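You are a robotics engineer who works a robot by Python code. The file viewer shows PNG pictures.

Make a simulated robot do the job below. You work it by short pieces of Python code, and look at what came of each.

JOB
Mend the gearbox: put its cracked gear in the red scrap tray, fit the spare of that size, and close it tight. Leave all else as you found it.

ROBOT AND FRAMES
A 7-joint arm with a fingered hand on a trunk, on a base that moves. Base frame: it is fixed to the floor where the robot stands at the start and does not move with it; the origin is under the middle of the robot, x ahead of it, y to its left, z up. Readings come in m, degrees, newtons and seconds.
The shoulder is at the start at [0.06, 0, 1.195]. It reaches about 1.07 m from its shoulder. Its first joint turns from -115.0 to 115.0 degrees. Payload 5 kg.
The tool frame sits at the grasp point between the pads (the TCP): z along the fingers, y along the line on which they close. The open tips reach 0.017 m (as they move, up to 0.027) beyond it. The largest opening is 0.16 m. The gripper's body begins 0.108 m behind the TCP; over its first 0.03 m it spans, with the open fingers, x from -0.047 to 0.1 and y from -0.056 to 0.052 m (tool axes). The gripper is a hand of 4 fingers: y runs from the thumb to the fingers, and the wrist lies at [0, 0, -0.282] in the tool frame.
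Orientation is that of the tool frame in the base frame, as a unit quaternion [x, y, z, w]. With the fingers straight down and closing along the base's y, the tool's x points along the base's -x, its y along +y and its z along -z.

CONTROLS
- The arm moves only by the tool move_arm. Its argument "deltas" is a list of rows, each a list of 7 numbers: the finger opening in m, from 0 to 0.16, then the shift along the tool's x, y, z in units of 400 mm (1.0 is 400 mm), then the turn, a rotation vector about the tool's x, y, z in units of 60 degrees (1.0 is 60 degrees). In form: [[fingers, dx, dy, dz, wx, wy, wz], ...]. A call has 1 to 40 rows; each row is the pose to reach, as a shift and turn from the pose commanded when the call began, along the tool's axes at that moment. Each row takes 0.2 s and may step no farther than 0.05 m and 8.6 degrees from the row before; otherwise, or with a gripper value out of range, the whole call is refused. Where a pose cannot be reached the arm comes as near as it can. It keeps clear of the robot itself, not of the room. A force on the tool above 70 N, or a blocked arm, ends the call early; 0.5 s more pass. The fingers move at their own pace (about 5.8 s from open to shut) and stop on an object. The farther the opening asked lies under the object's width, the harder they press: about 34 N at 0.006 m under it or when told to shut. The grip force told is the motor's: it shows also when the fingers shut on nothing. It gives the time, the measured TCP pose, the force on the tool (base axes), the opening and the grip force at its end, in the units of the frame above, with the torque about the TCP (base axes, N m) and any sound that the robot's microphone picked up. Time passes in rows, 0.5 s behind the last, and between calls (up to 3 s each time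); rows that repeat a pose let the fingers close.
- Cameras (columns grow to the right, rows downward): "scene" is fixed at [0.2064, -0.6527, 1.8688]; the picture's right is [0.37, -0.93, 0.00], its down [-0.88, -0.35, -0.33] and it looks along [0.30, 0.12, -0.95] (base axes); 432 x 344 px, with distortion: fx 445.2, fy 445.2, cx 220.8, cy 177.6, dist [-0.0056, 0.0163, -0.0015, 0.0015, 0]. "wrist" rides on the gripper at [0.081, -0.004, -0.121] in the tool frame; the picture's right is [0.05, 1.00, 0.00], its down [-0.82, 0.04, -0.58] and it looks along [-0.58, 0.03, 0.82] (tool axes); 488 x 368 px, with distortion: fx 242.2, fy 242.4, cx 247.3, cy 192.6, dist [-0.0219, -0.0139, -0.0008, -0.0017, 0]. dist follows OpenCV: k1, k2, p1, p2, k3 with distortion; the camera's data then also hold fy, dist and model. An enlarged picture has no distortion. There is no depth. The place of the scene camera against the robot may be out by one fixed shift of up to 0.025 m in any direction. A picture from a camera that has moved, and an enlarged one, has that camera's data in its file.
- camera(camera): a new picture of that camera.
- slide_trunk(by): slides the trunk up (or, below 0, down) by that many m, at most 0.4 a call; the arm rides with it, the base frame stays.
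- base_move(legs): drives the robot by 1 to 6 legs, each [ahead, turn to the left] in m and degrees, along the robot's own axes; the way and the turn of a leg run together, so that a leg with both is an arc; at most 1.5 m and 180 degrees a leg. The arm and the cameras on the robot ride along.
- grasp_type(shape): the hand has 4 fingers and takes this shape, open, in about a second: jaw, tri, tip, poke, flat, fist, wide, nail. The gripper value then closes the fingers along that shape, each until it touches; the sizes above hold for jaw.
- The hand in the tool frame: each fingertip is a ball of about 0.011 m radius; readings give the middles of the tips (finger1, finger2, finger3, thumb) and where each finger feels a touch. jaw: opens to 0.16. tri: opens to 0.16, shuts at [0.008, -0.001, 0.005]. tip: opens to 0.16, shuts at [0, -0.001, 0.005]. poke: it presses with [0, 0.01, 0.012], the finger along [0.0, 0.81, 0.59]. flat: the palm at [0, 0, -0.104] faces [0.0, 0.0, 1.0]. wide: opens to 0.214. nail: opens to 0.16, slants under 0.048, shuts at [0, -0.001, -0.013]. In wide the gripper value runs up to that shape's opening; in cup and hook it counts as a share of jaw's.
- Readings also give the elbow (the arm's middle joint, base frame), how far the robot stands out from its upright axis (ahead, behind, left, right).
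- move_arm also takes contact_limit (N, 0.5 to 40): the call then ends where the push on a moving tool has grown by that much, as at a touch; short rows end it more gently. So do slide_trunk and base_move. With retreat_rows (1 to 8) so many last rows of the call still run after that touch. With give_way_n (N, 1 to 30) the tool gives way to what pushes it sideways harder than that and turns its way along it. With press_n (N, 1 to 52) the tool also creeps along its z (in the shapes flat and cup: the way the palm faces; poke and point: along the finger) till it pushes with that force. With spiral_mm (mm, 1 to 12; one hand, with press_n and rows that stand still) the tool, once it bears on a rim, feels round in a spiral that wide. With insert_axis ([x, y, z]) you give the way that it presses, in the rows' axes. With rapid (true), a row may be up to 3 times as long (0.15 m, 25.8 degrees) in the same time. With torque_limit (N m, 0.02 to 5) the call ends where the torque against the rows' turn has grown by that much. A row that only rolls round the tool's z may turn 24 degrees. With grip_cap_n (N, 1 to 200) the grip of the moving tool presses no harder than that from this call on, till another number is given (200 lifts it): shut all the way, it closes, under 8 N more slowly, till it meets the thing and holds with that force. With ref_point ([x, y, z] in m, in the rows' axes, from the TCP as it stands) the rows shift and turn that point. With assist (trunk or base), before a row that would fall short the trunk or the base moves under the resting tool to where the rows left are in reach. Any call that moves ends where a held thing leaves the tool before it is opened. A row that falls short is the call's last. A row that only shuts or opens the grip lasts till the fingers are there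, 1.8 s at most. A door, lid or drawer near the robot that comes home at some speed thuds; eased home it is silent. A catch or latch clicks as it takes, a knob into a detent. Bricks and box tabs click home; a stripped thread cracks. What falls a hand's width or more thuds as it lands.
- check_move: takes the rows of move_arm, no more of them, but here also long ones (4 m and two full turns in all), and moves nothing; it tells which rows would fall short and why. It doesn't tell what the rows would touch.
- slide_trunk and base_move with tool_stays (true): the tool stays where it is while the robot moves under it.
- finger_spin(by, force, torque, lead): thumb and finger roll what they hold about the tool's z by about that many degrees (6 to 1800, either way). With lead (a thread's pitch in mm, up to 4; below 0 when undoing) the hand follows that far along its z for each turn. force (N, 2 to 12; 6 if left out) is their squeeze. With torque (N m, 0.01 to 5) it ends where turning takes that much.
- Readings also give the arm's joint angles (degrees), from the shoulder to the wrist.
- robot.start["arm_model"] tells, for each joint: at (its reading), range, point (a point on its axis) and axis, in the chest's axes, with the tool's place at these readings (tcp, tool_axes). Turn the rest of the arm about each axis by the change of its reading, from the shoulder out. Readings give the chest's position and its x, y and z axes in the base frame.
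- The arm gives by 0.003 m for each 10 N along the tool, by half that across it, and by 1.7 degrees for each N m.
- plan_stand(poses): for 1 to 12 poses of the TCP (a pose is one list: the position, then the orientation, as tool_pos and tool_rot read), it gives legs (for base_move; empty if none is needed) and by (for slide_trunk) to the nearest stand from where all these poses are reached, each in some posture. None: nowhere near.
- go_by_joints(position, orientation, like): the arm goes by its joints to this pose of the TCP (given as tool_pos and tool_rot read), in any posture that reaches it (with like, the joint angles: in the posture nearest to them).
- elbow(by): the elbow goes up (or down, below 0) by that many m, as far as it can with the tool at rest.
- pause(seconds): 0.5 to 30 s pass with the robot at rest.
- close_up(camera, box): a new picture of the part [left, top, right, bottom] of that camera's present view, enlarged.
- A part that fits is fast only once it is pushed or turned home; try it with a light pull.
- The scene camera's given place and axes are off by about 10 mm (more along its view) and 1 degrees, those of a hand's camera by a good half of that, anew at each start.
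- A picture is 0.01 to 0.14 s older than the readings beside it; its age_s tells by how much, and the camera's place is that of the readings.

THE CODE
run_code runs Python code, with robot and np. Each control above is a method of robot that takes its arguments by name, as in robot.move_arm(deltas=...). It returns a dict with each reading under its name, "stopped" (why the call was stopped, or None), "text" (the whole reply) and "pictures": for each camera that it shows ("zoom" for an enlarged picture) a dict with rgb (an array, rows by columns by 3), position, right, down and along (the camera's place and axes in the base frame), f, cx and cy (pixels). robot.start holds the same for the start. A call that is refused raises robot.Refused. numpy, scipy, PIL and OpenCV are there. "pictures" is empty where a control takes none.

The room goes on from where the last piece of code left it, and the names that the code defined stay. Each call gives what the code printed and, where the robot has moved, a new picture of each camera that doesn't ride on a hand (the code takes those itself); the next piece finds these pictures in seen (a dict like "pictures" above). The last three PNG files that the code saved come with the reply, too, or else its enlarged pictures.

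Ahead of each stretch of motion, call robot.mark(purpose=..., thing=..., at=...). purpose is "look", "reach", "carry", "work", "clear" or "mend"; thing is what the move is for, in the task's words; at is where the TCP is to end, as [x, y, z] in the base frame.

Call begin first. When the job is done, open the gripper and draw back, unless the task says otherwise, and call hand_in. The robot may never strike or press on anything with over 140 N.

Request:
begin()

```text
The code runs in /workdir/runs/start0.
time_s: 0.0
tool_pos: [-0.0239, -0.4641, 1.0895]
tool_rot: [0.001, 1.0, 0.0, 0.001]
force: [0.0, -1.3, 0.0]
ft_torque: [-0.01, 0.0, -0.02]
grip_width: 0.16
finger_force: 0.0
shape: jaw
fingertips: [[0.0304, 0.0899, 0.0079], [-0.0003, 0.0906, 0.0074], [-0.0294, 0.0902, 0.0067], [0.0002, -0.092, 0.0048]]
joint angles: [79.3, 14.0, -23.8, 111.7, -10.9, 65.2, 146.0]
elbow: [0.0675, -0.1283, 1.5607]
trunk travel left (down, up): [-0.804, 0.186]
robot x, y, heading: [-0.0011, 0.0006, -0.3]
stands out: [0.302, 0.302, 0.345, 0.572]
chest position: [-0.0003, 0.0, 1.1945]
chest axes: [[1.0, 0.0, 0.0], [0.0, 1.0, 0.0001], [0.0, -0.0001, 1.0]]
at 0 s; pictures: scene
```

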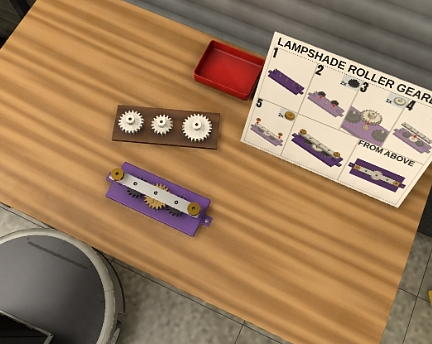

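```python
from PIL import Image
import json
print({k:(v if k not in('pictures','text') else '') for k,v in robot.start.items()})
p=robot.start['pictures']['scene']; print({k:v for k,v in p.items() if k!='rgb'})
def zoom(cam,box,name):
    r=robot.close_up(camera=cam,box=box); z=r['pictures']['zoom']; Image.fromarray(z['rgb']).save(name); print(z['rgb'].shape,{k:v for k,v in z.items() if k!='rgb'}); return z
z1=zoom('scene',[240,25,432,215],'a.png')
z2=zoom('scene',[100,150,220,245],'b.png')
z3=zoom('scene',[105,85,225,170],'c.png')
```

```text
{'stopped': None, 'text': '', 'time_s': 0.0, 'tool_pos': [-0.0239, -0.4641, 1.0895], 'tool_rot': [0.001, 1.0, 0.0, 0.001], 'force': [0.0, -1.3, 0.0], 'ft_torque': [-0.01, 0.0, -0.02], 'grip_width': 0.16, 'finger_force': 0.0, 'shape': 'jaw', 'fingertips': [[0.0304, 0.0899, 0.0079], [-0.0003, 0.0906, 0.0074], [-0.0294, 0.0902, 0.0067], [0.0002, -0.092, 0.0048]], 'joint angles': [79.3, 14.0, -23.8, 111.7, -10.9, 65.2, 146.0], 'elbow': [0.0675, -0.1283, 1.5607], 'trunk travel left (down, up)': [-0.804, 0.186], 'robot x, y, heading': [-0.0011, 0.0006, -0.3], 'stands out': [0.302, 0.302, 0.345, 0.572], 'chest position': [-0.0003, 0.0, 1.1945], 'chest axes': [[1.0, 0.0, 0.0], [0.0, 1.0, 0.0001], [0.0, -0.0001, 1.0]], 'pictures': '', 'arm_model': {'at': [79.25, 14.03, -23.75, 111.65, -10.91, 65.2, 146.02], 'range': [[-112.0, 112.0], [-18.0, 155.0], [-147.0, 147.0], [2.0, 147.0], [-164.0, 164.0], [-164.0, 164.0], [-172.0, 172.0]], 'point': [[0.06, 0.0001, -0.0999], [0.06, 0.0001, 0.0001], [0.0653, -0.0275, 0.1127], [0.0684, -0.1295, 0.3666], [0.0377, -0.2518, 0.3281], [-0.0239, -0.4637, 0.1773], [-0.0239, -0.4638, 0.1073]], 'axis': [[0.0, -0.0001, -1.0], [0.9825, 0.1864, 0.0], [0.0452, -0.2382, 0.9702], [0.9721, -0.2133, -0.0977], [-0.2306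, -0.7928, -0.5642], [0.7182, -0.4843, -0.4996], [0.0003, -0.0007, -1.0]], 'slides': [False, False, False, False, False, False, False], 'tcp': [-0.0239, -0.4639, -0.1045], 'tool_axes': [[-1.0, -0.0001, -0.0003], [-0.0001, 1.0, -0.0007], [0.0003, -0.0007, -1.0]]}}
{'position': array([ 0.2064, -0.6527,  1.8688]), 'right': array([ 0.3732, -0.9277,  0.    ]), 'down': array([-0.8771, -0.3528, -0.326 ]), 'along': array([ 0.3024,  0.1217, -0.9454]), 'f': 445.2, 'cx': 220.8, 'cy': 177.6, 'fy': 445.2, 'dist': array([-0.0056,  0.0163, -0.0015,  0.0015,  0.    ]), 'model': 'radial', 'age_s': 0.118}
(343, 432, 3) {'position': array([ 0.2064, -0.6527,  1.8688]), 'right': array([ 0.3732, -0.9277,  0.    ]), 'down': array([-0.8771, -0.3528, -0.326 ]), 'along': array([ 0.3024,  0.1217, -0.9454]), 'f': 804.4, 'cx': 25.1, 'cy': 275.2, 'age_s': 0.118}
(343, 432, 3) {'position': array([ 0.2064, -0.6527,  1.8688]), 'right': array([ 0.3732, -0.9277,  0.    ]), 'down': array([-0.8771, -0.3528, -0.326 ]), 'along': array([ 0.3024,  0.1217, -0.9454]), 'f': 1599.4, 'cx': 434.8, 'cy': 99.6, 'age_s': 0.118}
(343, 432, 3) {'position': array([ 0.2064, -0.6527,  1.8688]), 'right': array([ 0.3732, -0.9277,  0.    ]), 'down': array([-0.8771, -0.3528, -0.326 ]), 'along': array([ 0.3024,  0.1217, -0.9454]), 'f': 1600.5, 'cx': 416.7, 'cy': 351.5, 'age_s': 0.118}
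at 0 s; pictures: a.png, b.png, c.png
```

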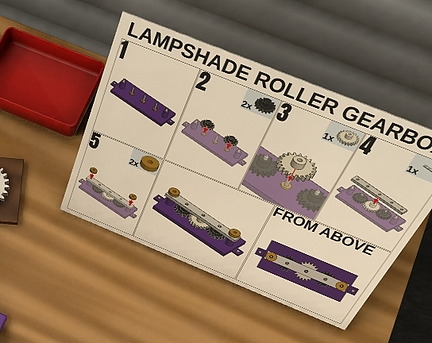

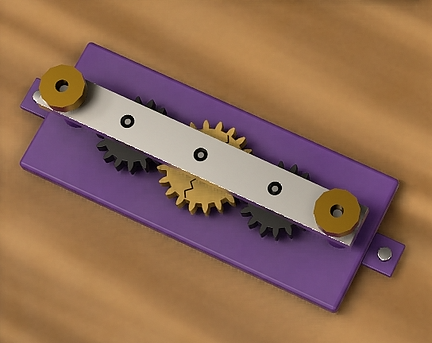

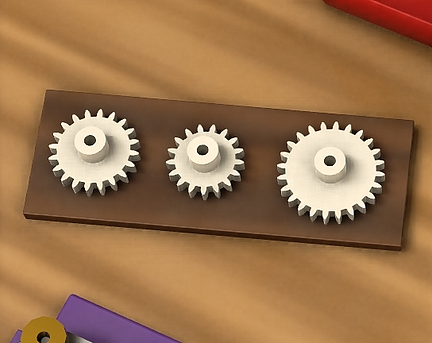

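```python
def zoom(cam,box,name,s=2):
    r=robot.close_up(camera=cam,box=box); z=r['pictures']['zoom']; im=Image.fromarray(z['rgb']); im=im.resize((im.width*s,im.height*s),Image.LANCZOS); im.save(name); print(name,z['rgb'].shape,z['f'],z['cx'],z['cy']); return z
zoom('scene',[262,45,347,120],'a.png')
zoom('scene',[340,75,432,160],'b.png')
zoom('scene',[242,95,352,175],'c.png');
```

```text
a.png (343, 432, 3) 2039.1 -166.9 606.4
b.png (343, 432, 3) 1798.6 -450.3 413.5
c.png (343, 432, 3) 1749.8 -83.4 338.7
at 0 s; pictures: a.png, b.png, c.png
```

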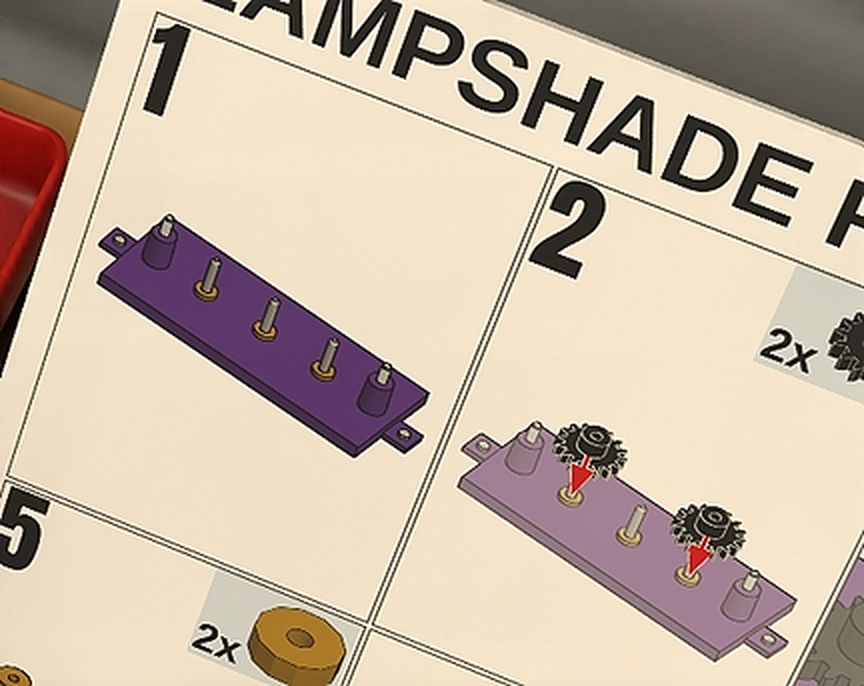

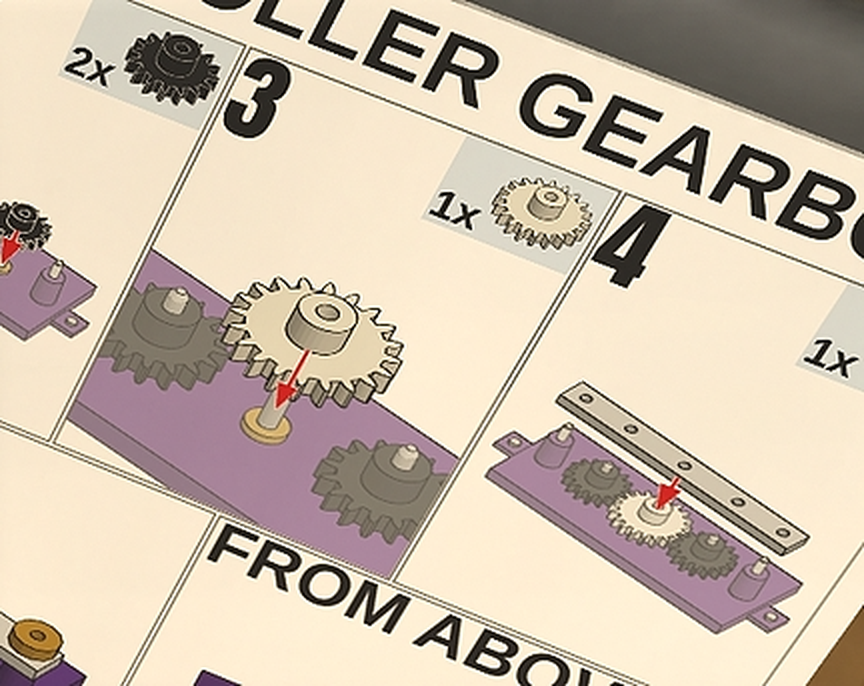

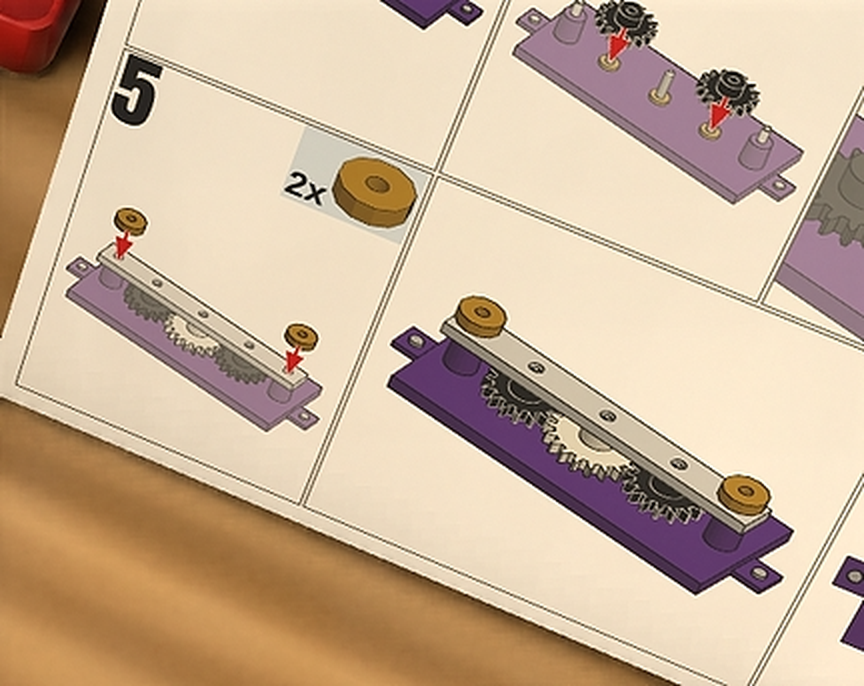

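```python
zA=zoom('scene',[98,150,170,207],'a.png')
zB=zoom('scene',[150,182,222,239],'b.png')
zC=zoom('scene',[120,166,192,223],'c.png')
```

```text
a.png (343, 432, 3) 2664.9 736.0 165.7
b.png (343, 432, 3) 2668.0 425.0 -26.0
c.png (343, 432, 3) 2664.9 604.3 69.9
at 0 s; pictures: a.png, b.png, c.png
```

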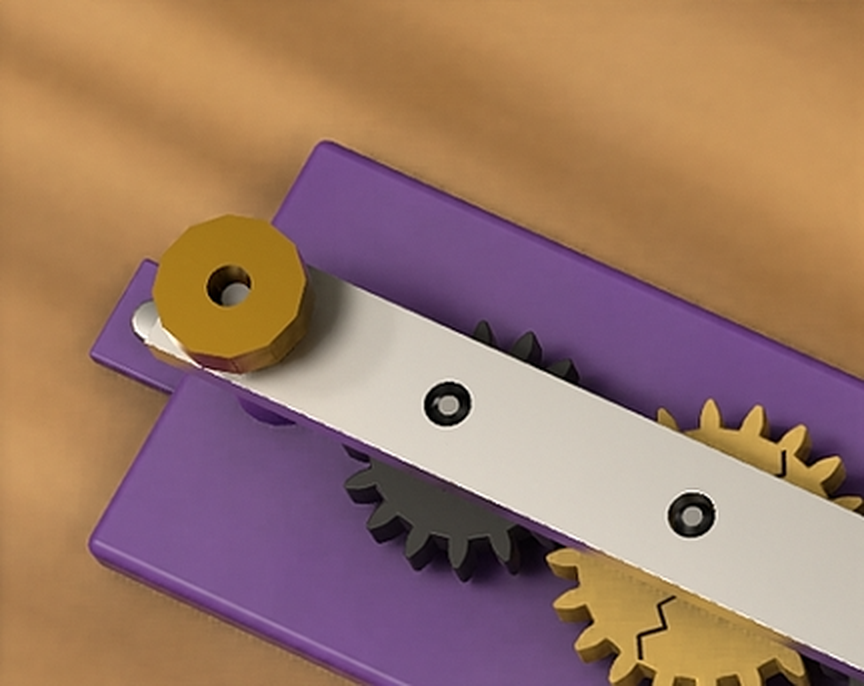

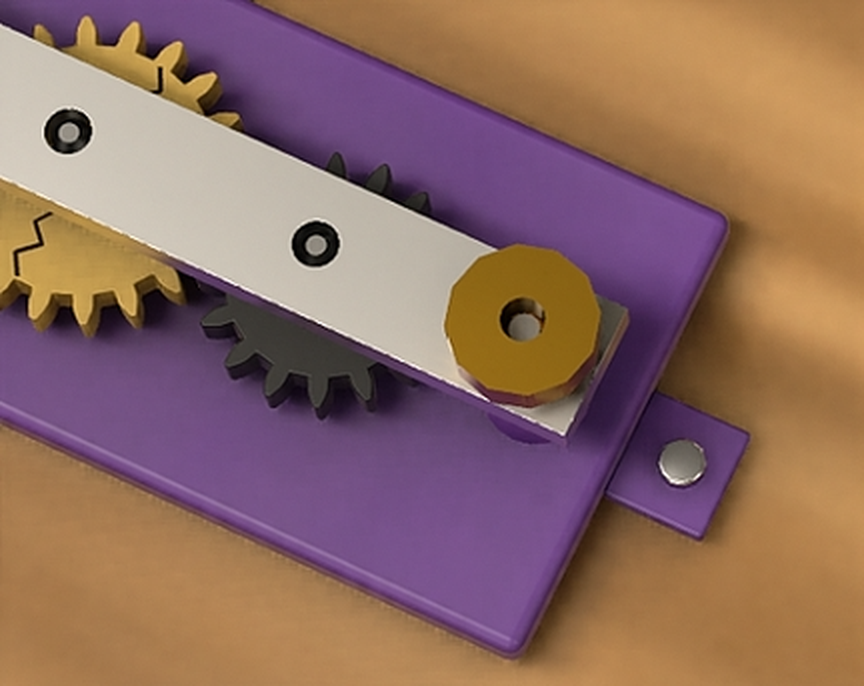

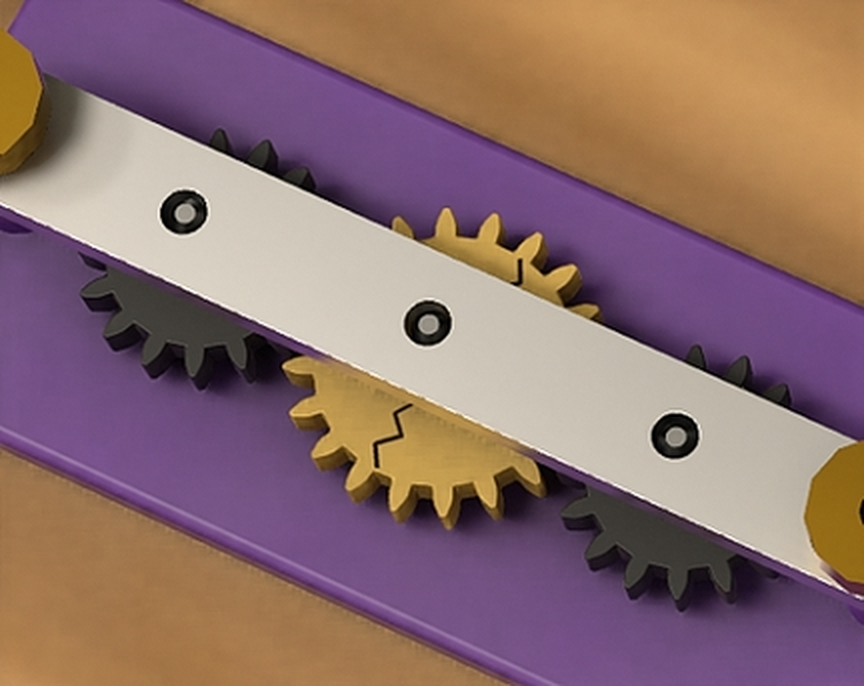

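```python
r=robot.camera(camera='wrist'); w0=r['pictures']['wrist']; Image.fromarray(w0['rgb']).resize((976,736)).save('a.png'); print({k:v for k,v in w0.items() if k!='rgb'})
zS=zoom('scene',[110,95,182,152],'b.png')
zS2=zoom('scene',[155,98,227,155],'c.png')
def ray(p,u,v):
    d=p['along']+p['right']*(u-p['cx'])/p['f']+p['down']*(v-p['cy'])/p.get('fy',p['f']); return d/np.linalg.norm(d)
def onz(p,u,v,z):
    d=ray(p,u,v); return p['position']+d*(z-p['position'][2])/d[2]
for z in (0.75,0.8,0.85,0.9,0.95):
    a=onz(zA,229/2,286/2,z); b=onz(zB,522/2,318/2,z); print(z,a,b,np.linalg.norm(a-b), np.linalg.norm(onz(zC,184/2,211/2,z)-onz(zC,675/2,435/2,z))/2)
```

```text
{'position': array([-0.1044, -0.4675,  1.2112]), 'right': array([-0.0511,  0.9987, -0.001 ]), 'down': array([0.8158, 0.0424, 0.5768]), 'along': array([ 0.5761,  0.0286, -0.8169]), 'f': 242.2, 'cx': 247.3, 'cy': 192.6, 'fy': 242.4, 'dist': array([-0.0219, -0.0139, -0.0008, -0.0017,  0.    ]), 'model': 'radial', 'age_s': 0.049}
b.png (343, 432, 3) 2668.0 664.5 495.6
c.png (343, 432, 3) 2668.0 394.7 477.5
0.75 [ 0.47088263 -0.24789491  0.75      ] [ 0.45910103 -0.47440745  0.75      ] 0.22681873065659375 0.06079236031712655
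0.8 [ 0.45906271 -0.26598595  0.8       ] [ 0.44780764 -0.48237548  0.8       ] 0.21668203371984926 0.058075504743425856
0.85 [ 0.44724278 -0.28407699  0.85      ] [ 0.43651424 -0.49034351  0.85      ] 0.20654533678310485 0.05535864916972517
0.9 [ 0.43542286 -0.30216803  0.9       ] [ 0.42522084 -0.49831153  0.9       ] 0.19640863984636037 0.05264179359602449
0.95 [ 0.42360294 -0.32025907  0.95      ] [ 0.41392745 -0.50627956  0.95      ] 0.18627194290961588 0.049924938022323805
at 0 s; pictures: a.png, b.png, c.png
```

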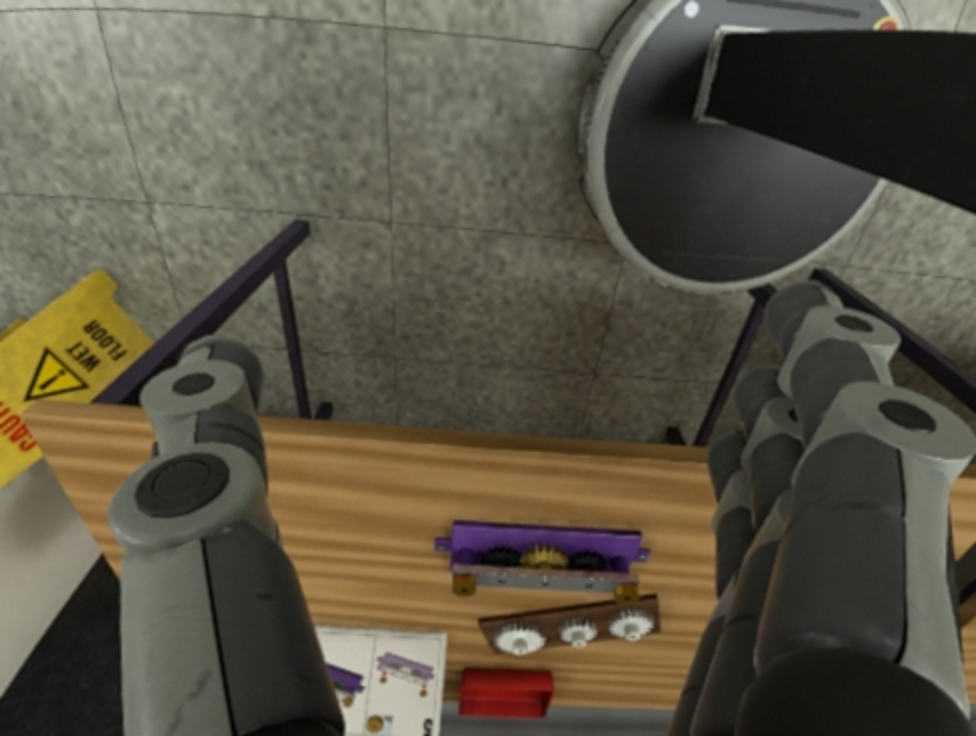

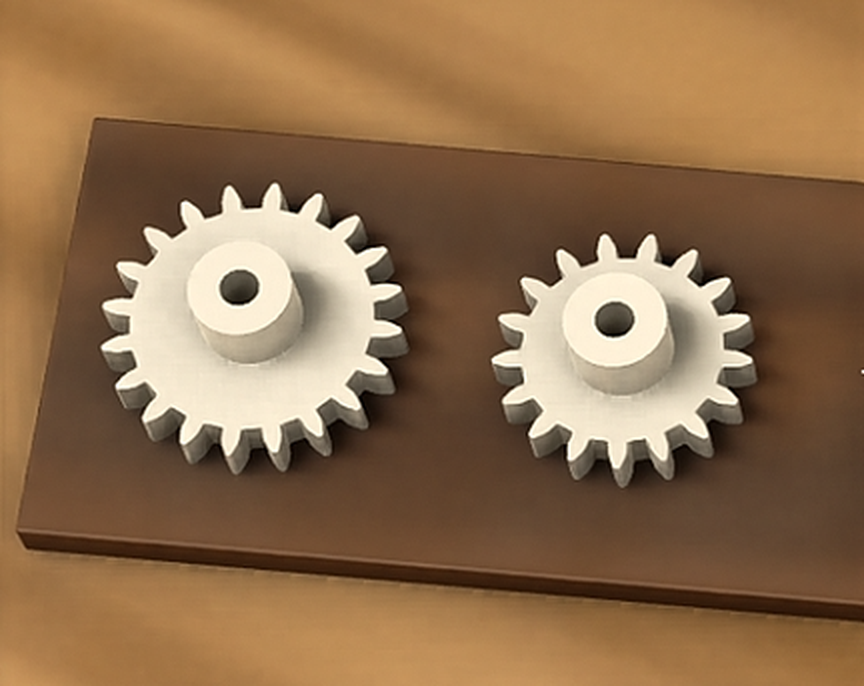

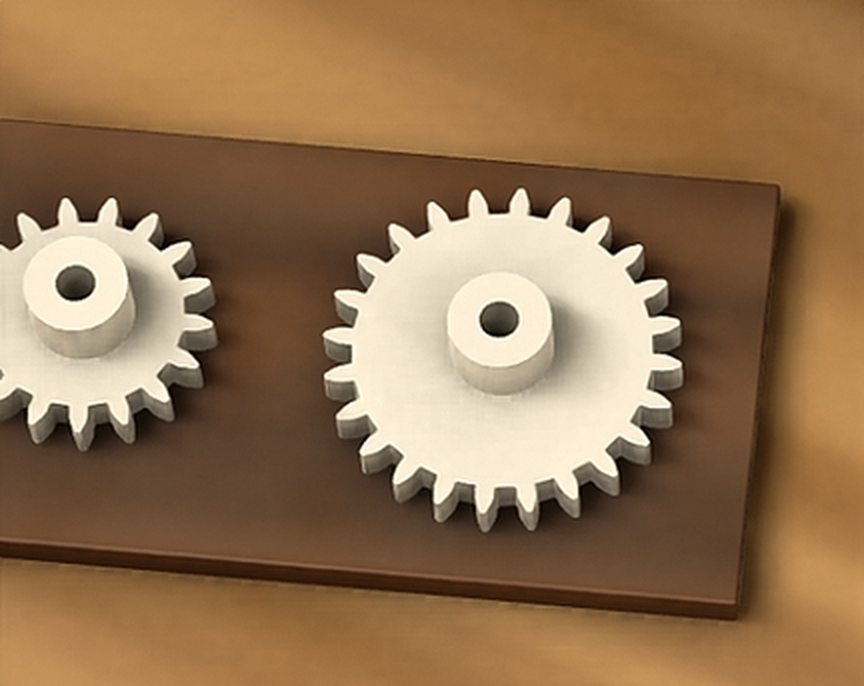

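```python
wz=zoom('wrist',[210,245,340,343],'a.png',s=3)
zT=zoom('scene',[180,25,280,105],'b.png')
# yellow gear teeth
from scipy.optimize import least_squares
def fitc(P):
    P=np.array(P)[:,:2]; s=least_squares(lambda x:np.linalg.norm(P-x[:2],axis=1)-x[2],[*P.mean(0),0.03]); return s.x
tips=[(397,217),(446,208),(495,214),(540,234),(578,267),(600,310),(540,480),(497,505),(448,515),(398,509),(351,489),(315,457),(291,414),(283,366)]
P=np.array([onz(zC,u/2,v/2,0.82) for u,v in tips]); c=fitc(P); print(c, np.round(np.degrees(np.arctan2(P[:,1]-c[1],P[:,0]-c[0])),1))
tips=[(230,187), (275,184),(320,195),(358,218),(386,250),(400,289),(399,330),(385,370),(357,405),(321,432),(276,448),(229,451),(184,441),(146,419),(118,387),(103,347),(103,306),(118,265),(146,229),(185,202)]
P=np.array([onz(zS,u/2,v/2,0.82) for u,v in tips]); c=fitc(P); print(c, np.round(np.degrees(np.arctan2(P[:,1]-c[1],P[:,0]-c[0])),1))
```

```text
a.png (372, 488, 3) 893.2 138.6 -193.2
b.png (343, 432, 3) 1910.3 176.8 654.1
[ 0.43910668 -0.39014627  0.03292156] [  42.2   24.3    6.2  -12.2  -31.1  -49.3 -119.3 -136.8 -154.4 -172.4
  168.8  150.9  132.4  114.2]
[ 0.59839606 -0.24246535  0.03234122] [  34.1   16.5   -2.1  -20.5  -38.6  -56.4  -73.8  -91.4 -109.2 -126.7
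 -144.9 -162.9  179.   161.1  143.2  124.9  107.5   89.4   71.    52.5]
at 0 s; pictures: a.png, b.png
```

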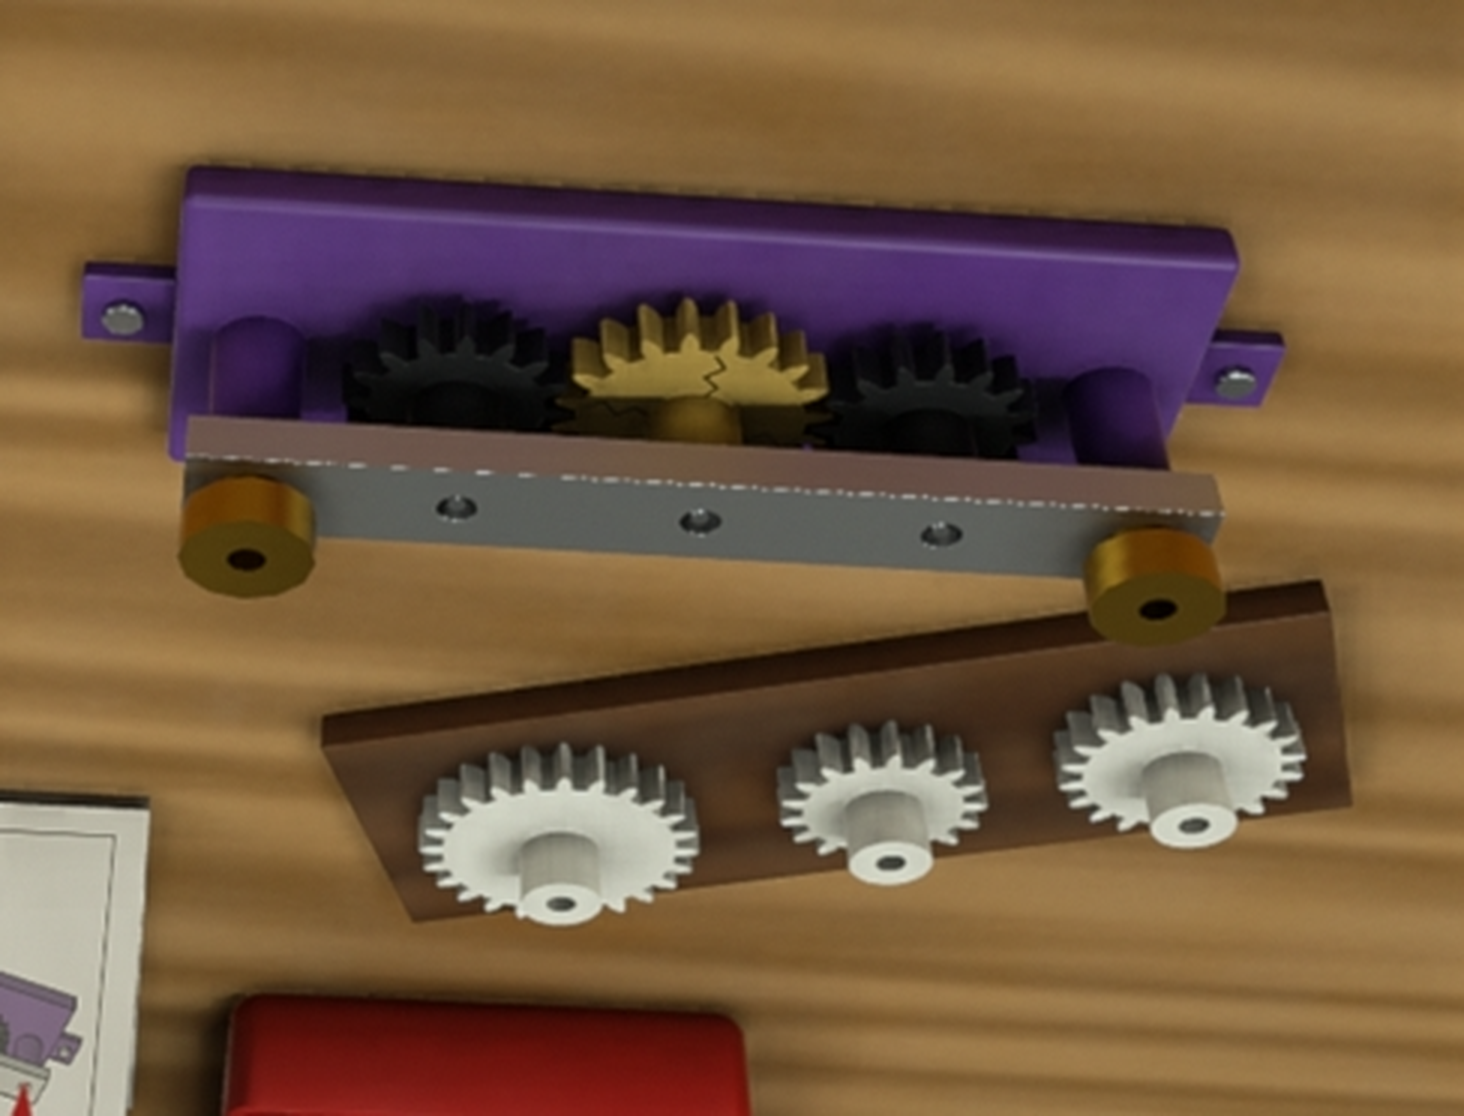

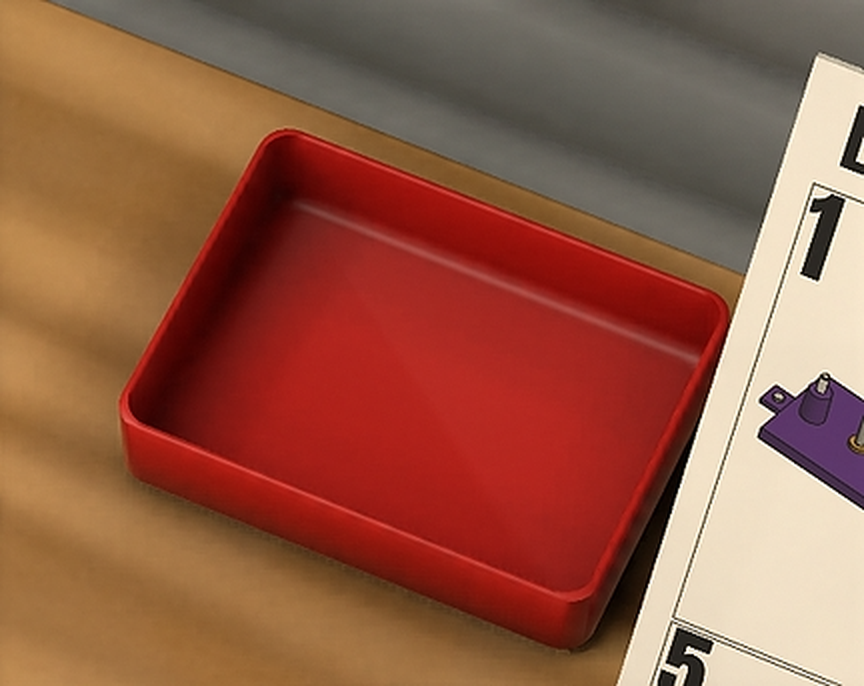

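```python
def tri(obs):
    A=np.zeros((3,3)); b=np.zeros(3); L=[]
    for p,u,v in obs:
        d=ray(p,u,v); M=np.eye(3)-np.outer(d,d); A+=M; b+=M@p['position']; L.append((M,p['position']))
    x=np.linalg.solve(A,b); return np.round(x,4),[round(float(np.linalg.norm(M@(x-o))),4) for M,o in L]
np.set_printoptions(suppress=True,precision=4,linewidth=150)
feat={'nutL':[(zA,229/2,286/2),(wz,1157/3,609/3)],'nutR':[(zB,522/2,318/2),(wz,246/3,559/3)],
'hL':[(zC,184/2,211/2),(wz,941/3,534/3)],'hM':[(zC,428/2,323/2),(wz,700/3,521/3)],'hR':[(zC,675/2,435/2),(wz,457/3,508/3)],
'sp20':[(zS,238/2,287/2),(wz,1193/3,825/3)],'sp17':[(zS,614/2,319/2),(wz,890/3,863/3)],'sp24':[(zS2,499/2,319/2),(wz,560/3,904/3)],
'boltR':[(zB,682/2,461/2),(wz,121/3,320/3)],'plateNR':[(zB,518/2,650/2),(wz,190/3,203/3)],'plateNL':[(zA,92/2,545/2),(wz,1236/3,264/3)],
'boardNL':[(zS,17/2,531/2),(wz,1331/3,611/3)],'boardNR':[(zS2,735/2,602/2),(wz,322/3,746/3)],'boardFL':[(zS,95/2,119/2),(wz,1351/3,804/3)],'boardFR':[(zS2,779/2,186/2),(wz,415/3,921/3)]}
for k,o in feat.items(): print(k,*tri(o))
```

```text
nutL [ 0.4399 -0.2854  0.8786] [0.0086, 0.0086]
nutR [ 0.4318 -0.4858  0.8778] [0.0089, 0.0089]
hL [ 0.4381 -0.3309  0.8631] [0.0087, 0.0087]
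hM [ 0.4356 -0.3855  0.8632] [0.0089, 0.0089]
hR [ 0.4334 -0.4399  0.8631] [0.009, 0.009]
sp20 [ 0.5936 -0.2367  0.8456] [0.0096, 0.0096]
sp17 [ 0.6173 -0.3136  0.8455] [0.01, 0.01]
sp24 [ 0.6441 -0.4002  0.8454] [0.0103, 0.0103]
boltR [ 0.4301 -0.5182  0.8193] [0.0089, 0.0089]
plateNR [ 0.3816 -0.5025  0.8234] [0.0096, 0.0096]
plateNL [ 0.3916 -0.2649  0.8239] [0.0083, 0.0083]
boardNL [ 0.5324 -0.2085  0.8214] [0.0095, 0.0095]
boardNR [ 0.613  -0.4669  0.8201] [0.0103, 0.0103]
boardFL [ 0.628  -0.1792  0.8206] [0.01, 0.01]
boardFR [ 0.7078 -0.4376  0.8201] [0.0114, 0.0114]
at 0 s; pictures: none, as the robot has not moved
```

```python
from scipy.spatial.transform import Rotation as Rot, Slerp
S0=robot.start['pictures']['scene']
for n,(u,v) in {'edge1':(0,203),'edge2':(290,343),'farL':(17,0),'far2':(130,0),'right':(383,343),'right2':(431,190),'sheetBL':(241,141),'sheetBR':(398,207)}.items(): print(n,onz(S0,u,v,0.81))
for n,(u,v) in {'trayNL':(120,412),'trayNR':(590,603),'trayFL':(275,125),'trayFR':(735,297)}.items(): print(n,onz(zT,u/2,v/2,0.85))
print('tray bottom',onz(zT,128/2,478/2,0.81),onz(zT,578/2,652/2,0.81))
for z in (0.95,1.0,1.05): print('sheet TL',onz(S0,275,32,z))
def Rz(yaw): # yaw = direction of the tool's y in base (deg)
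    y=np.array([np.cos(np.radians(yaw)),np.sin(np.radians(yaw)),0]); z=np.array([0,0,-1.]); return Rot.from_matrix(np.c_[np.cross(y,z),y,z])
pts={'nutL':[0.44,-0.285,0.875],'nutR':[0.432,-0.486,0.875],'sp':[0.594,-0.237,0.84],'tray':[0.78,-0.42,0.85],'trayup':[0.78,-0.42,0.92],'park':[0.34,-0.39,0.82]}
for yaw in (0,180,90):
    print(yaw,robot.plan_stand(poses=[list(p)+list(Rz(yaw).as_quat()) for p in pts.values()])['text'])
    print(yaw,robot.plan_stand(poses=[list(p)+list(Rz(yaw).as_quat()) for k,p in pts.items() if 'tray' not in k])['text'])
```

```text
edge1 [ 0.2803 -0.0358  0.81  ]
edge2 [ 0.2407 -0.8052  0.81  ]
farL [0.8316 0.2396 0.81  ]
far2 [ 0.9546 -0.0662  0.81  ]
right [ 0.3181 -0.9975  0.81  ]
right2 [ 0.7102 -1.0145  0.81  ]
sheetBL [ 0.6576 -0.5275  0.81  ]
sheetBR [ 0.6368 -0.9493  0.81  ]
trayNL [ 0.7754 -0.3465  0.85  ]
trayNR [ 0.7673 -0.5038  0.85  ]
trayFL [ 0.8897 -0.351   0.85  ]
trayFR [ 0.8845 -0.5075  0.85  ]
tray bottom [ 0.7766 -0.3462  0.81  ] [ 0.7718 -0.5006  0.81  ]
sheet TL [ 0.9016 -0.5167  0.95  ]
sheet TL [ 0.8638 -0.5241  1.    ]
sheet TL [ 0.826  -0.5315  1.05  ]
0 legs: [[0.0, -45.0], [0.2121, 0.0], [0.0, 45.0]]
by: 0.1
0 legs: []
by: 0.0
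180 legs: [[0.0, -45.0], [0.2121, 0.0], [0.0, 45.0]]
by: 0.1
180 legs: []
by: 0.0
90 legs: [[0.0, -45.0], [0.2121, 0.0], [0.0, 45.0]]
by: 0.1
90 legs: []
by: 0.0
at 0 s; pictures: scene
```

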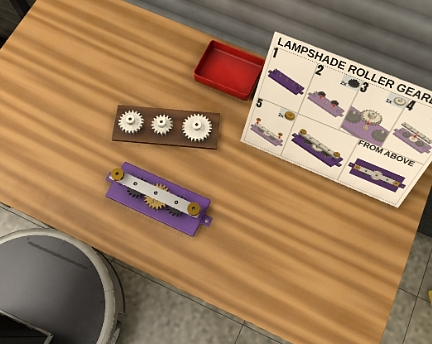

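```python
import cv2
def und(p,u,v):
    K=np.array([[p['f'],0,p['cx']],[0,p['fy'],p['cy']],[0,0,1]]); x=cv2.undistortPoints(np.array([[[u,v]]],float),K,p['dist'],P=K); return x[0,0]
for n,(u,v) in {'footA':(818,272),'footB':(762,290),'footC':(675,432),'footD':(303,226),'footE':(325,407),'base front':(730,290),'base right':(581,130)}.items(): print(n,onz(w0,*und(w0,u/2,v/2),0.0))
zoom('wrist',[280,0,488,156],'a.png'); zoom('wrist',[310,115,470,235],'b.png'); zoom('scene',[0,200,180,344],'c.png');
```

```text
footA [0.3371 0.418  0.    ]
footB [0.3971 0.2841 0.    ]
footC [0.9079 0.1797 0.    ]
footD [ 0.2894 -0.927   0.    ]
footE [ 0.8622 -0.9572  0.    ]
base front [0.4022 0.1959 0.    ]
base right [ 0.0403 -0.2667  0.    ]
a.png (372, 488, 3) 499.6 -67.6 442.2
b.png (372, 488, 3) 696.7 -180.9 238.4
c.png (343, 432, 3) 1056.3 527.1 -53.3
at 0 s; pictures: a.png, b.png, c.png
```

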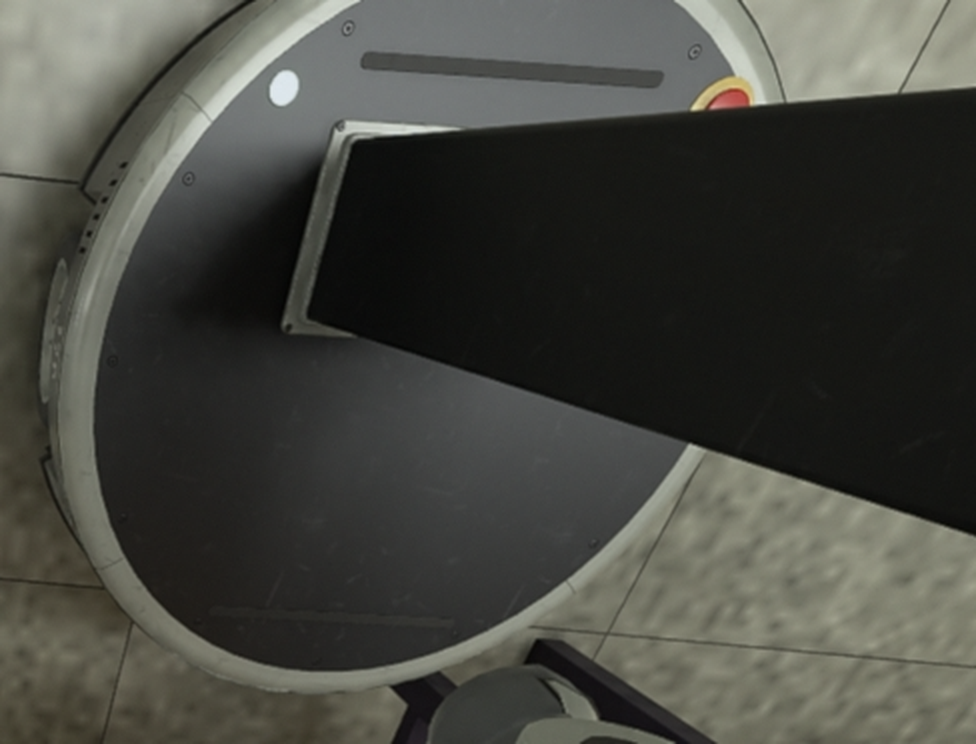

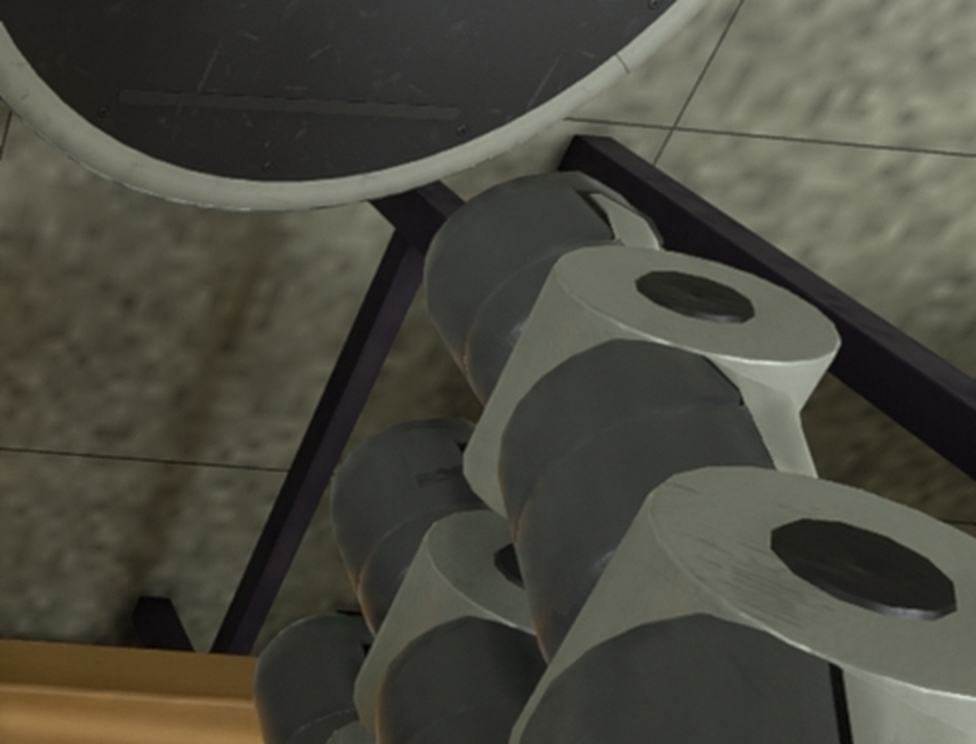

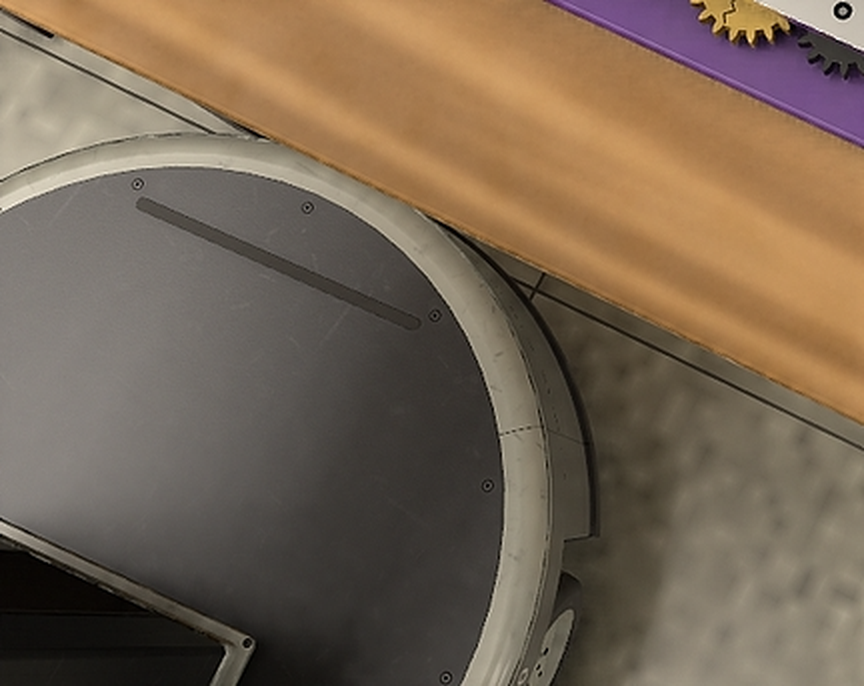

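```python
last=robot.start
def show(r,keys=('stopped','time_s','tool_pos','tool_rot','force','ft_torque','grip_width','finger_force','fingertips','joint angles')):
    print(r['text'])
def do(r,quiet=False):
    global last
    last=r
    if not quiet: print(r['text'],'\nstopped:',r['stopped'],'\n')
    return r
robot.mark(purpose='reach',thing='gearbox (stand within reach of it and of the scrap tray)',at=[-0.024,-0.464,1.09])
r=do(robot.base_move(legs=[[0,-56],[0.18,0]],tool_stays=True))
```

```text
time_s: 12.3
tool_pos: [-0.0234, -0.4636, 1.091]
tool_rot: [0.0, 1.0, 0.001, 0.002]
force: [-0.7, 0.9, 0.9]
ft_torque: [-0.03, 0.01, -0.06]
grip_width: 0.16
finger_force: 0.1
shape: jaw
fingertips: [[0.0304, 0.0899, 0.0079], [-0.0003, 0.0906, 0.0074], [-0.0294, 0.0902, 0.0067], [0.0002, -0.092, 0.0048]]
joint angles: [55.4, -9.8, -8.4, 137.7, -18.1, 61.1, 134.7]
elbow: [0.1376, -0.1733, 1.5827]
trunk travel left (down, up): [-0.804, 0.186]
robot x, y, heading: [0.1003, -0.1501, -56.5]
stands out: [0.302, 0.302, 0.345, 0.375]
chest position: [0.0991, -0.1505, 1.1946]
chest axes: [[0.5557, -0.8314, 0.0002], [0.8314, 0.5557, 0.0], [-0.0001, 0.0002, 1.0]] 
stopped: None
at 12 s; pictures: scene
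```

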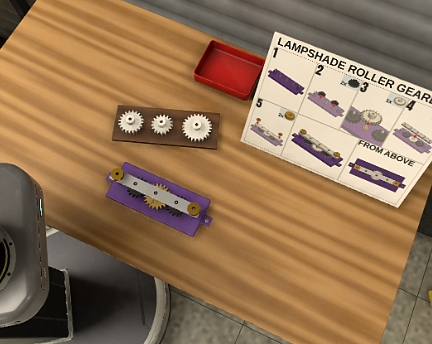

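```python
def pose(r=None):
    r=r or last; return np.array(r['tool_pos'],float),Rot.from_quat(r['tool_rot'])
CMD=[np.array([-0.0237,-0.4638,1.0905]),Rz(90)]
def rows_from(poses,grips,ref=None):
    p0,R0=ref or CMD
    if np.isscalar(grips): grips=[grips]*len(poses)
    return [[float(g),*(R0.inv().apply(p-p0)/0.4).tolist(),*(np.degrees((R0.inv()*R).as_rotvec())/60).tolist()] for (p,R),g in zip(poses,grips)]
YAW=-2.5
sh=np.array([0.133,-0.2]); p0=CMD[0]; p1=np.array([0.438,-0.278,1.0])
a0,a1=[np.arctan2(*(p[:2]-sh)[::-1]) for p in (p0,p1)]; r0,r1=[np.linalg.norm(p[:2]-sh) for p in (p0,p1)]
N=35
w=np.minimum(1,np.minimum(np.arange(1,N+1),np.arange(N,0,-1))/3.5); ss=np.cumsum(w)/w.sum()
rows=[]
for s in ss:
    a=a0+(a1-a0)*s; rr=r0+(r1-r0)*s
    p=np.array([sh[0]+rr*np.cos(a),sh[1]+rr*np.sin(a),p0[2]+(p1[2]-p0[2])*s*s])
    rows.append([0.056,*(CMD[1].inv().apply(p-p0)/0.4).tolist(),0,0,-(360+YAW-90)*s/60])
print(np.abs(np.diff([r[6] for r in rows])).max()*60)
print(robot.check_move(deltas=rows)['text'])
pts['tray']=[0.825,-0.42,0.85];pts['trayup']=[0.825,-0.42,0.92];pts['park']=[0.43,-0.70,0.82]
print(robot.plan_stand(poses=[list(p)+list(Rz(YAW).as_quat()) for p in pts.values()])['text'])
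```

```text
8.248898678414136
every row is in reach
fingertips at the last pose, as now bent (base frame): [[0.531, -0.254, 0.995], [0.529, -0.284, 0.995], [0.528, -0.314, 0.995], [0.348, -0.275, 0.997]]
legs: [[0.0, -26.6], [0.1677, 0.0], [0.0, 26.6]]
by: 0.0
at 12 s; pictures: scene
```

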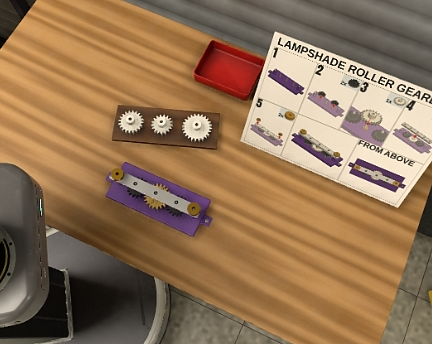

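```python
for p in ([0.825,-0.42,0.85],[0.825,-0.42,0.92],[0.81,-0.40,0.85],[0.81,-0.40,0.92],[0.43,-0.70,0.82],[0.44,-0.28,0.87],[0.33,-0.39,0.82]):
    rr=rows+[[0.056,*(CMD[1].inv().apply(np.array(p)-p0)/0.4).tolist(),0,0,rows[-1][6]]]
    print(p,robot.check_move(deltas=rr)['text'].split('\n')[0],'|',robot.plan_stand(poses=[list(p)+list(Rz(YAW).as_quat())])['text'].replace('\n',' '))
```

```text
[0.825, -0.42, 0.85] every row is in reach | legs: [[0.15, 0.0], [0.0, 15.0]] by: 0.0
[0.825, -0.42, 0.92] every row is in reach | legs: [[0.0, -18.4], [0.2372, 0.0], [0.0, 18.4]] by: 0.0
[0.81, -0.4, 0.85] every row is in reach | legs: [[0.0, -18.4], [0.2372, 0.0], [0.0, 18.4]] by: 0.0
[0.81, -0.4, 0.92] every row is in reach | legs: [[0.0, -18.4], [0.2372, 0.0], [0.0, 18.4]] by: 0.0
[0.43, -0.7, 0.82] every row is in reach | legs: [] by: 0.0
[0.44, -0.28, 0.87] every row is in reach | legs: [] by: 0.0
[0.33, -0.39, 0.82] would fall short: row 36 (row 36: joint 4 at its end (1 is at the shoulder); short by 0.175 m and 0.0 degrees; the last pose is in reach with the trunk moved by 0.05 m; with assist the robot looks for a place from which the rows are in reach) | legs: [] by: 0.1
at 12 s; pictures: scene
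```

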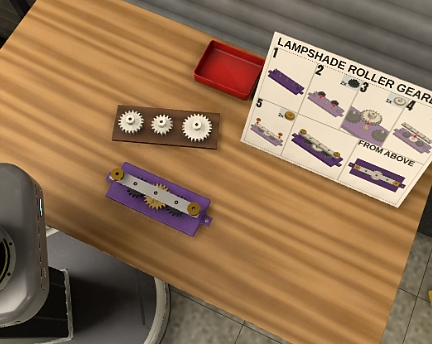

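```python
robot.mark(purpose='reach',thing='left thumb nut of the gearbox',at=[0.438,-0.28,0.88])
do(robot.grasp_type(shape='tip'),True)
r=do(robot.move_arm(deltas=rows))
CMD=[p1.copy(),Rz(YAW)]
def wrist(name='a.png',s=2):
    r=robot.camera(camera='wrist'); w=r['pictures']['wrist']; im=Image.fromarray(w['rgb']); im.resize((im.width*s,im.height*s),Image.LANCZOS).save(name); return w
w1=wrist()
```

```text
time_s: 20.7
tool_pos: [0.439, -0.2795, 1.0034]
tool_rot: [0.723, 0.691, 0.003, 0.001]
force: [0.1, -0.2, 0.7]
ft_torque: [0.01, 0.03, -0.03]
grip_width: 0.055
finger_force: 0.0
shape: tip
fingertips: [[0.0296, 0.1218, -0.0119], [0.0004, 0.0391, 0.006], [-0.0301, 0.1227, -0.0132], [0.0, -0.0399, 0.0042]]
joint angles: [-10.5, 2.2, 31.2, 142.2, -12.2, 41.4, -21.4]
elbow: [0.1822, -0.2218, 1.5817]
joints allow a turn about the tool's z of: [190.0, -110.0]
trunk travel left (down, up): [-0.804, 0.186]
robot x, y, heading: [0.1003, -0.15, -56.5]
stands out: [0.411, 0.302, 0.345, 0.345]
chest position: [0.0994, -0.1506, 1.1946]
chest axes: [[0.5556, -0.8314, 0.0], [0.8314, 0.5556, -0.0002], [0.0002, 0.0001, 1.0]] 
stopped: None
at 21 s; pictures: scene, a.png
```

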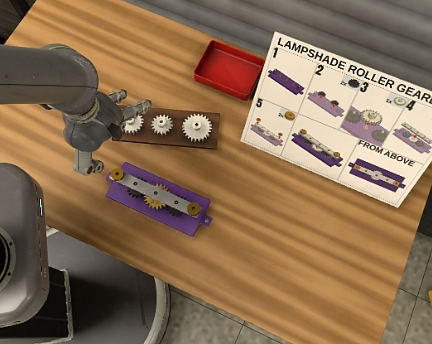

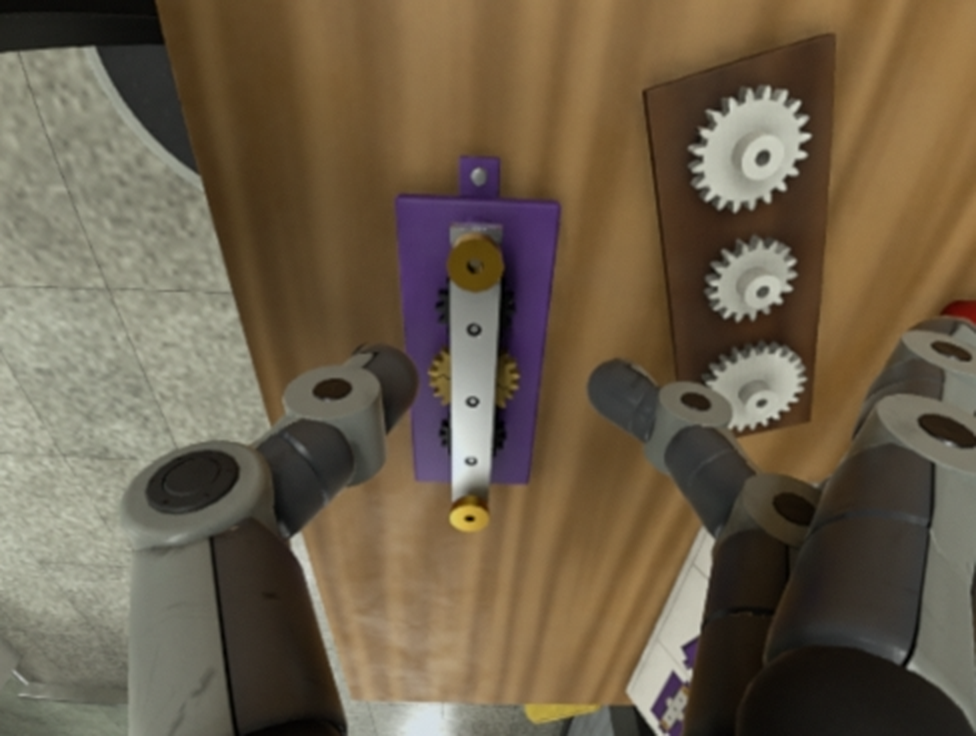

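```python
P1=pose()
u1a=zoom('wrist',[185,70,293,151],'a.png'); u1b=zoom('wrist',[160,150,320,271],'b.png'); u1c=zoom('wrist',[300,30,480,166],'c.png')
print(u1a['position'],u1b['position'],w1['position'])
```

```text
a.png (372, 488, 3) 1086.8 280.6 556.1
b.png (372, 488, 3) 734.2 265.7 131.2
c.png (372, 488, 3) 594.1 -129.7 433.3
[ 0.4387 -0.1995  1.1245] [ 0.4387 -0.1995  1.1245] [ 0.4387 -0.1995  1.1245]
at 21 s; pictures: a.png, b.png, c.png
```

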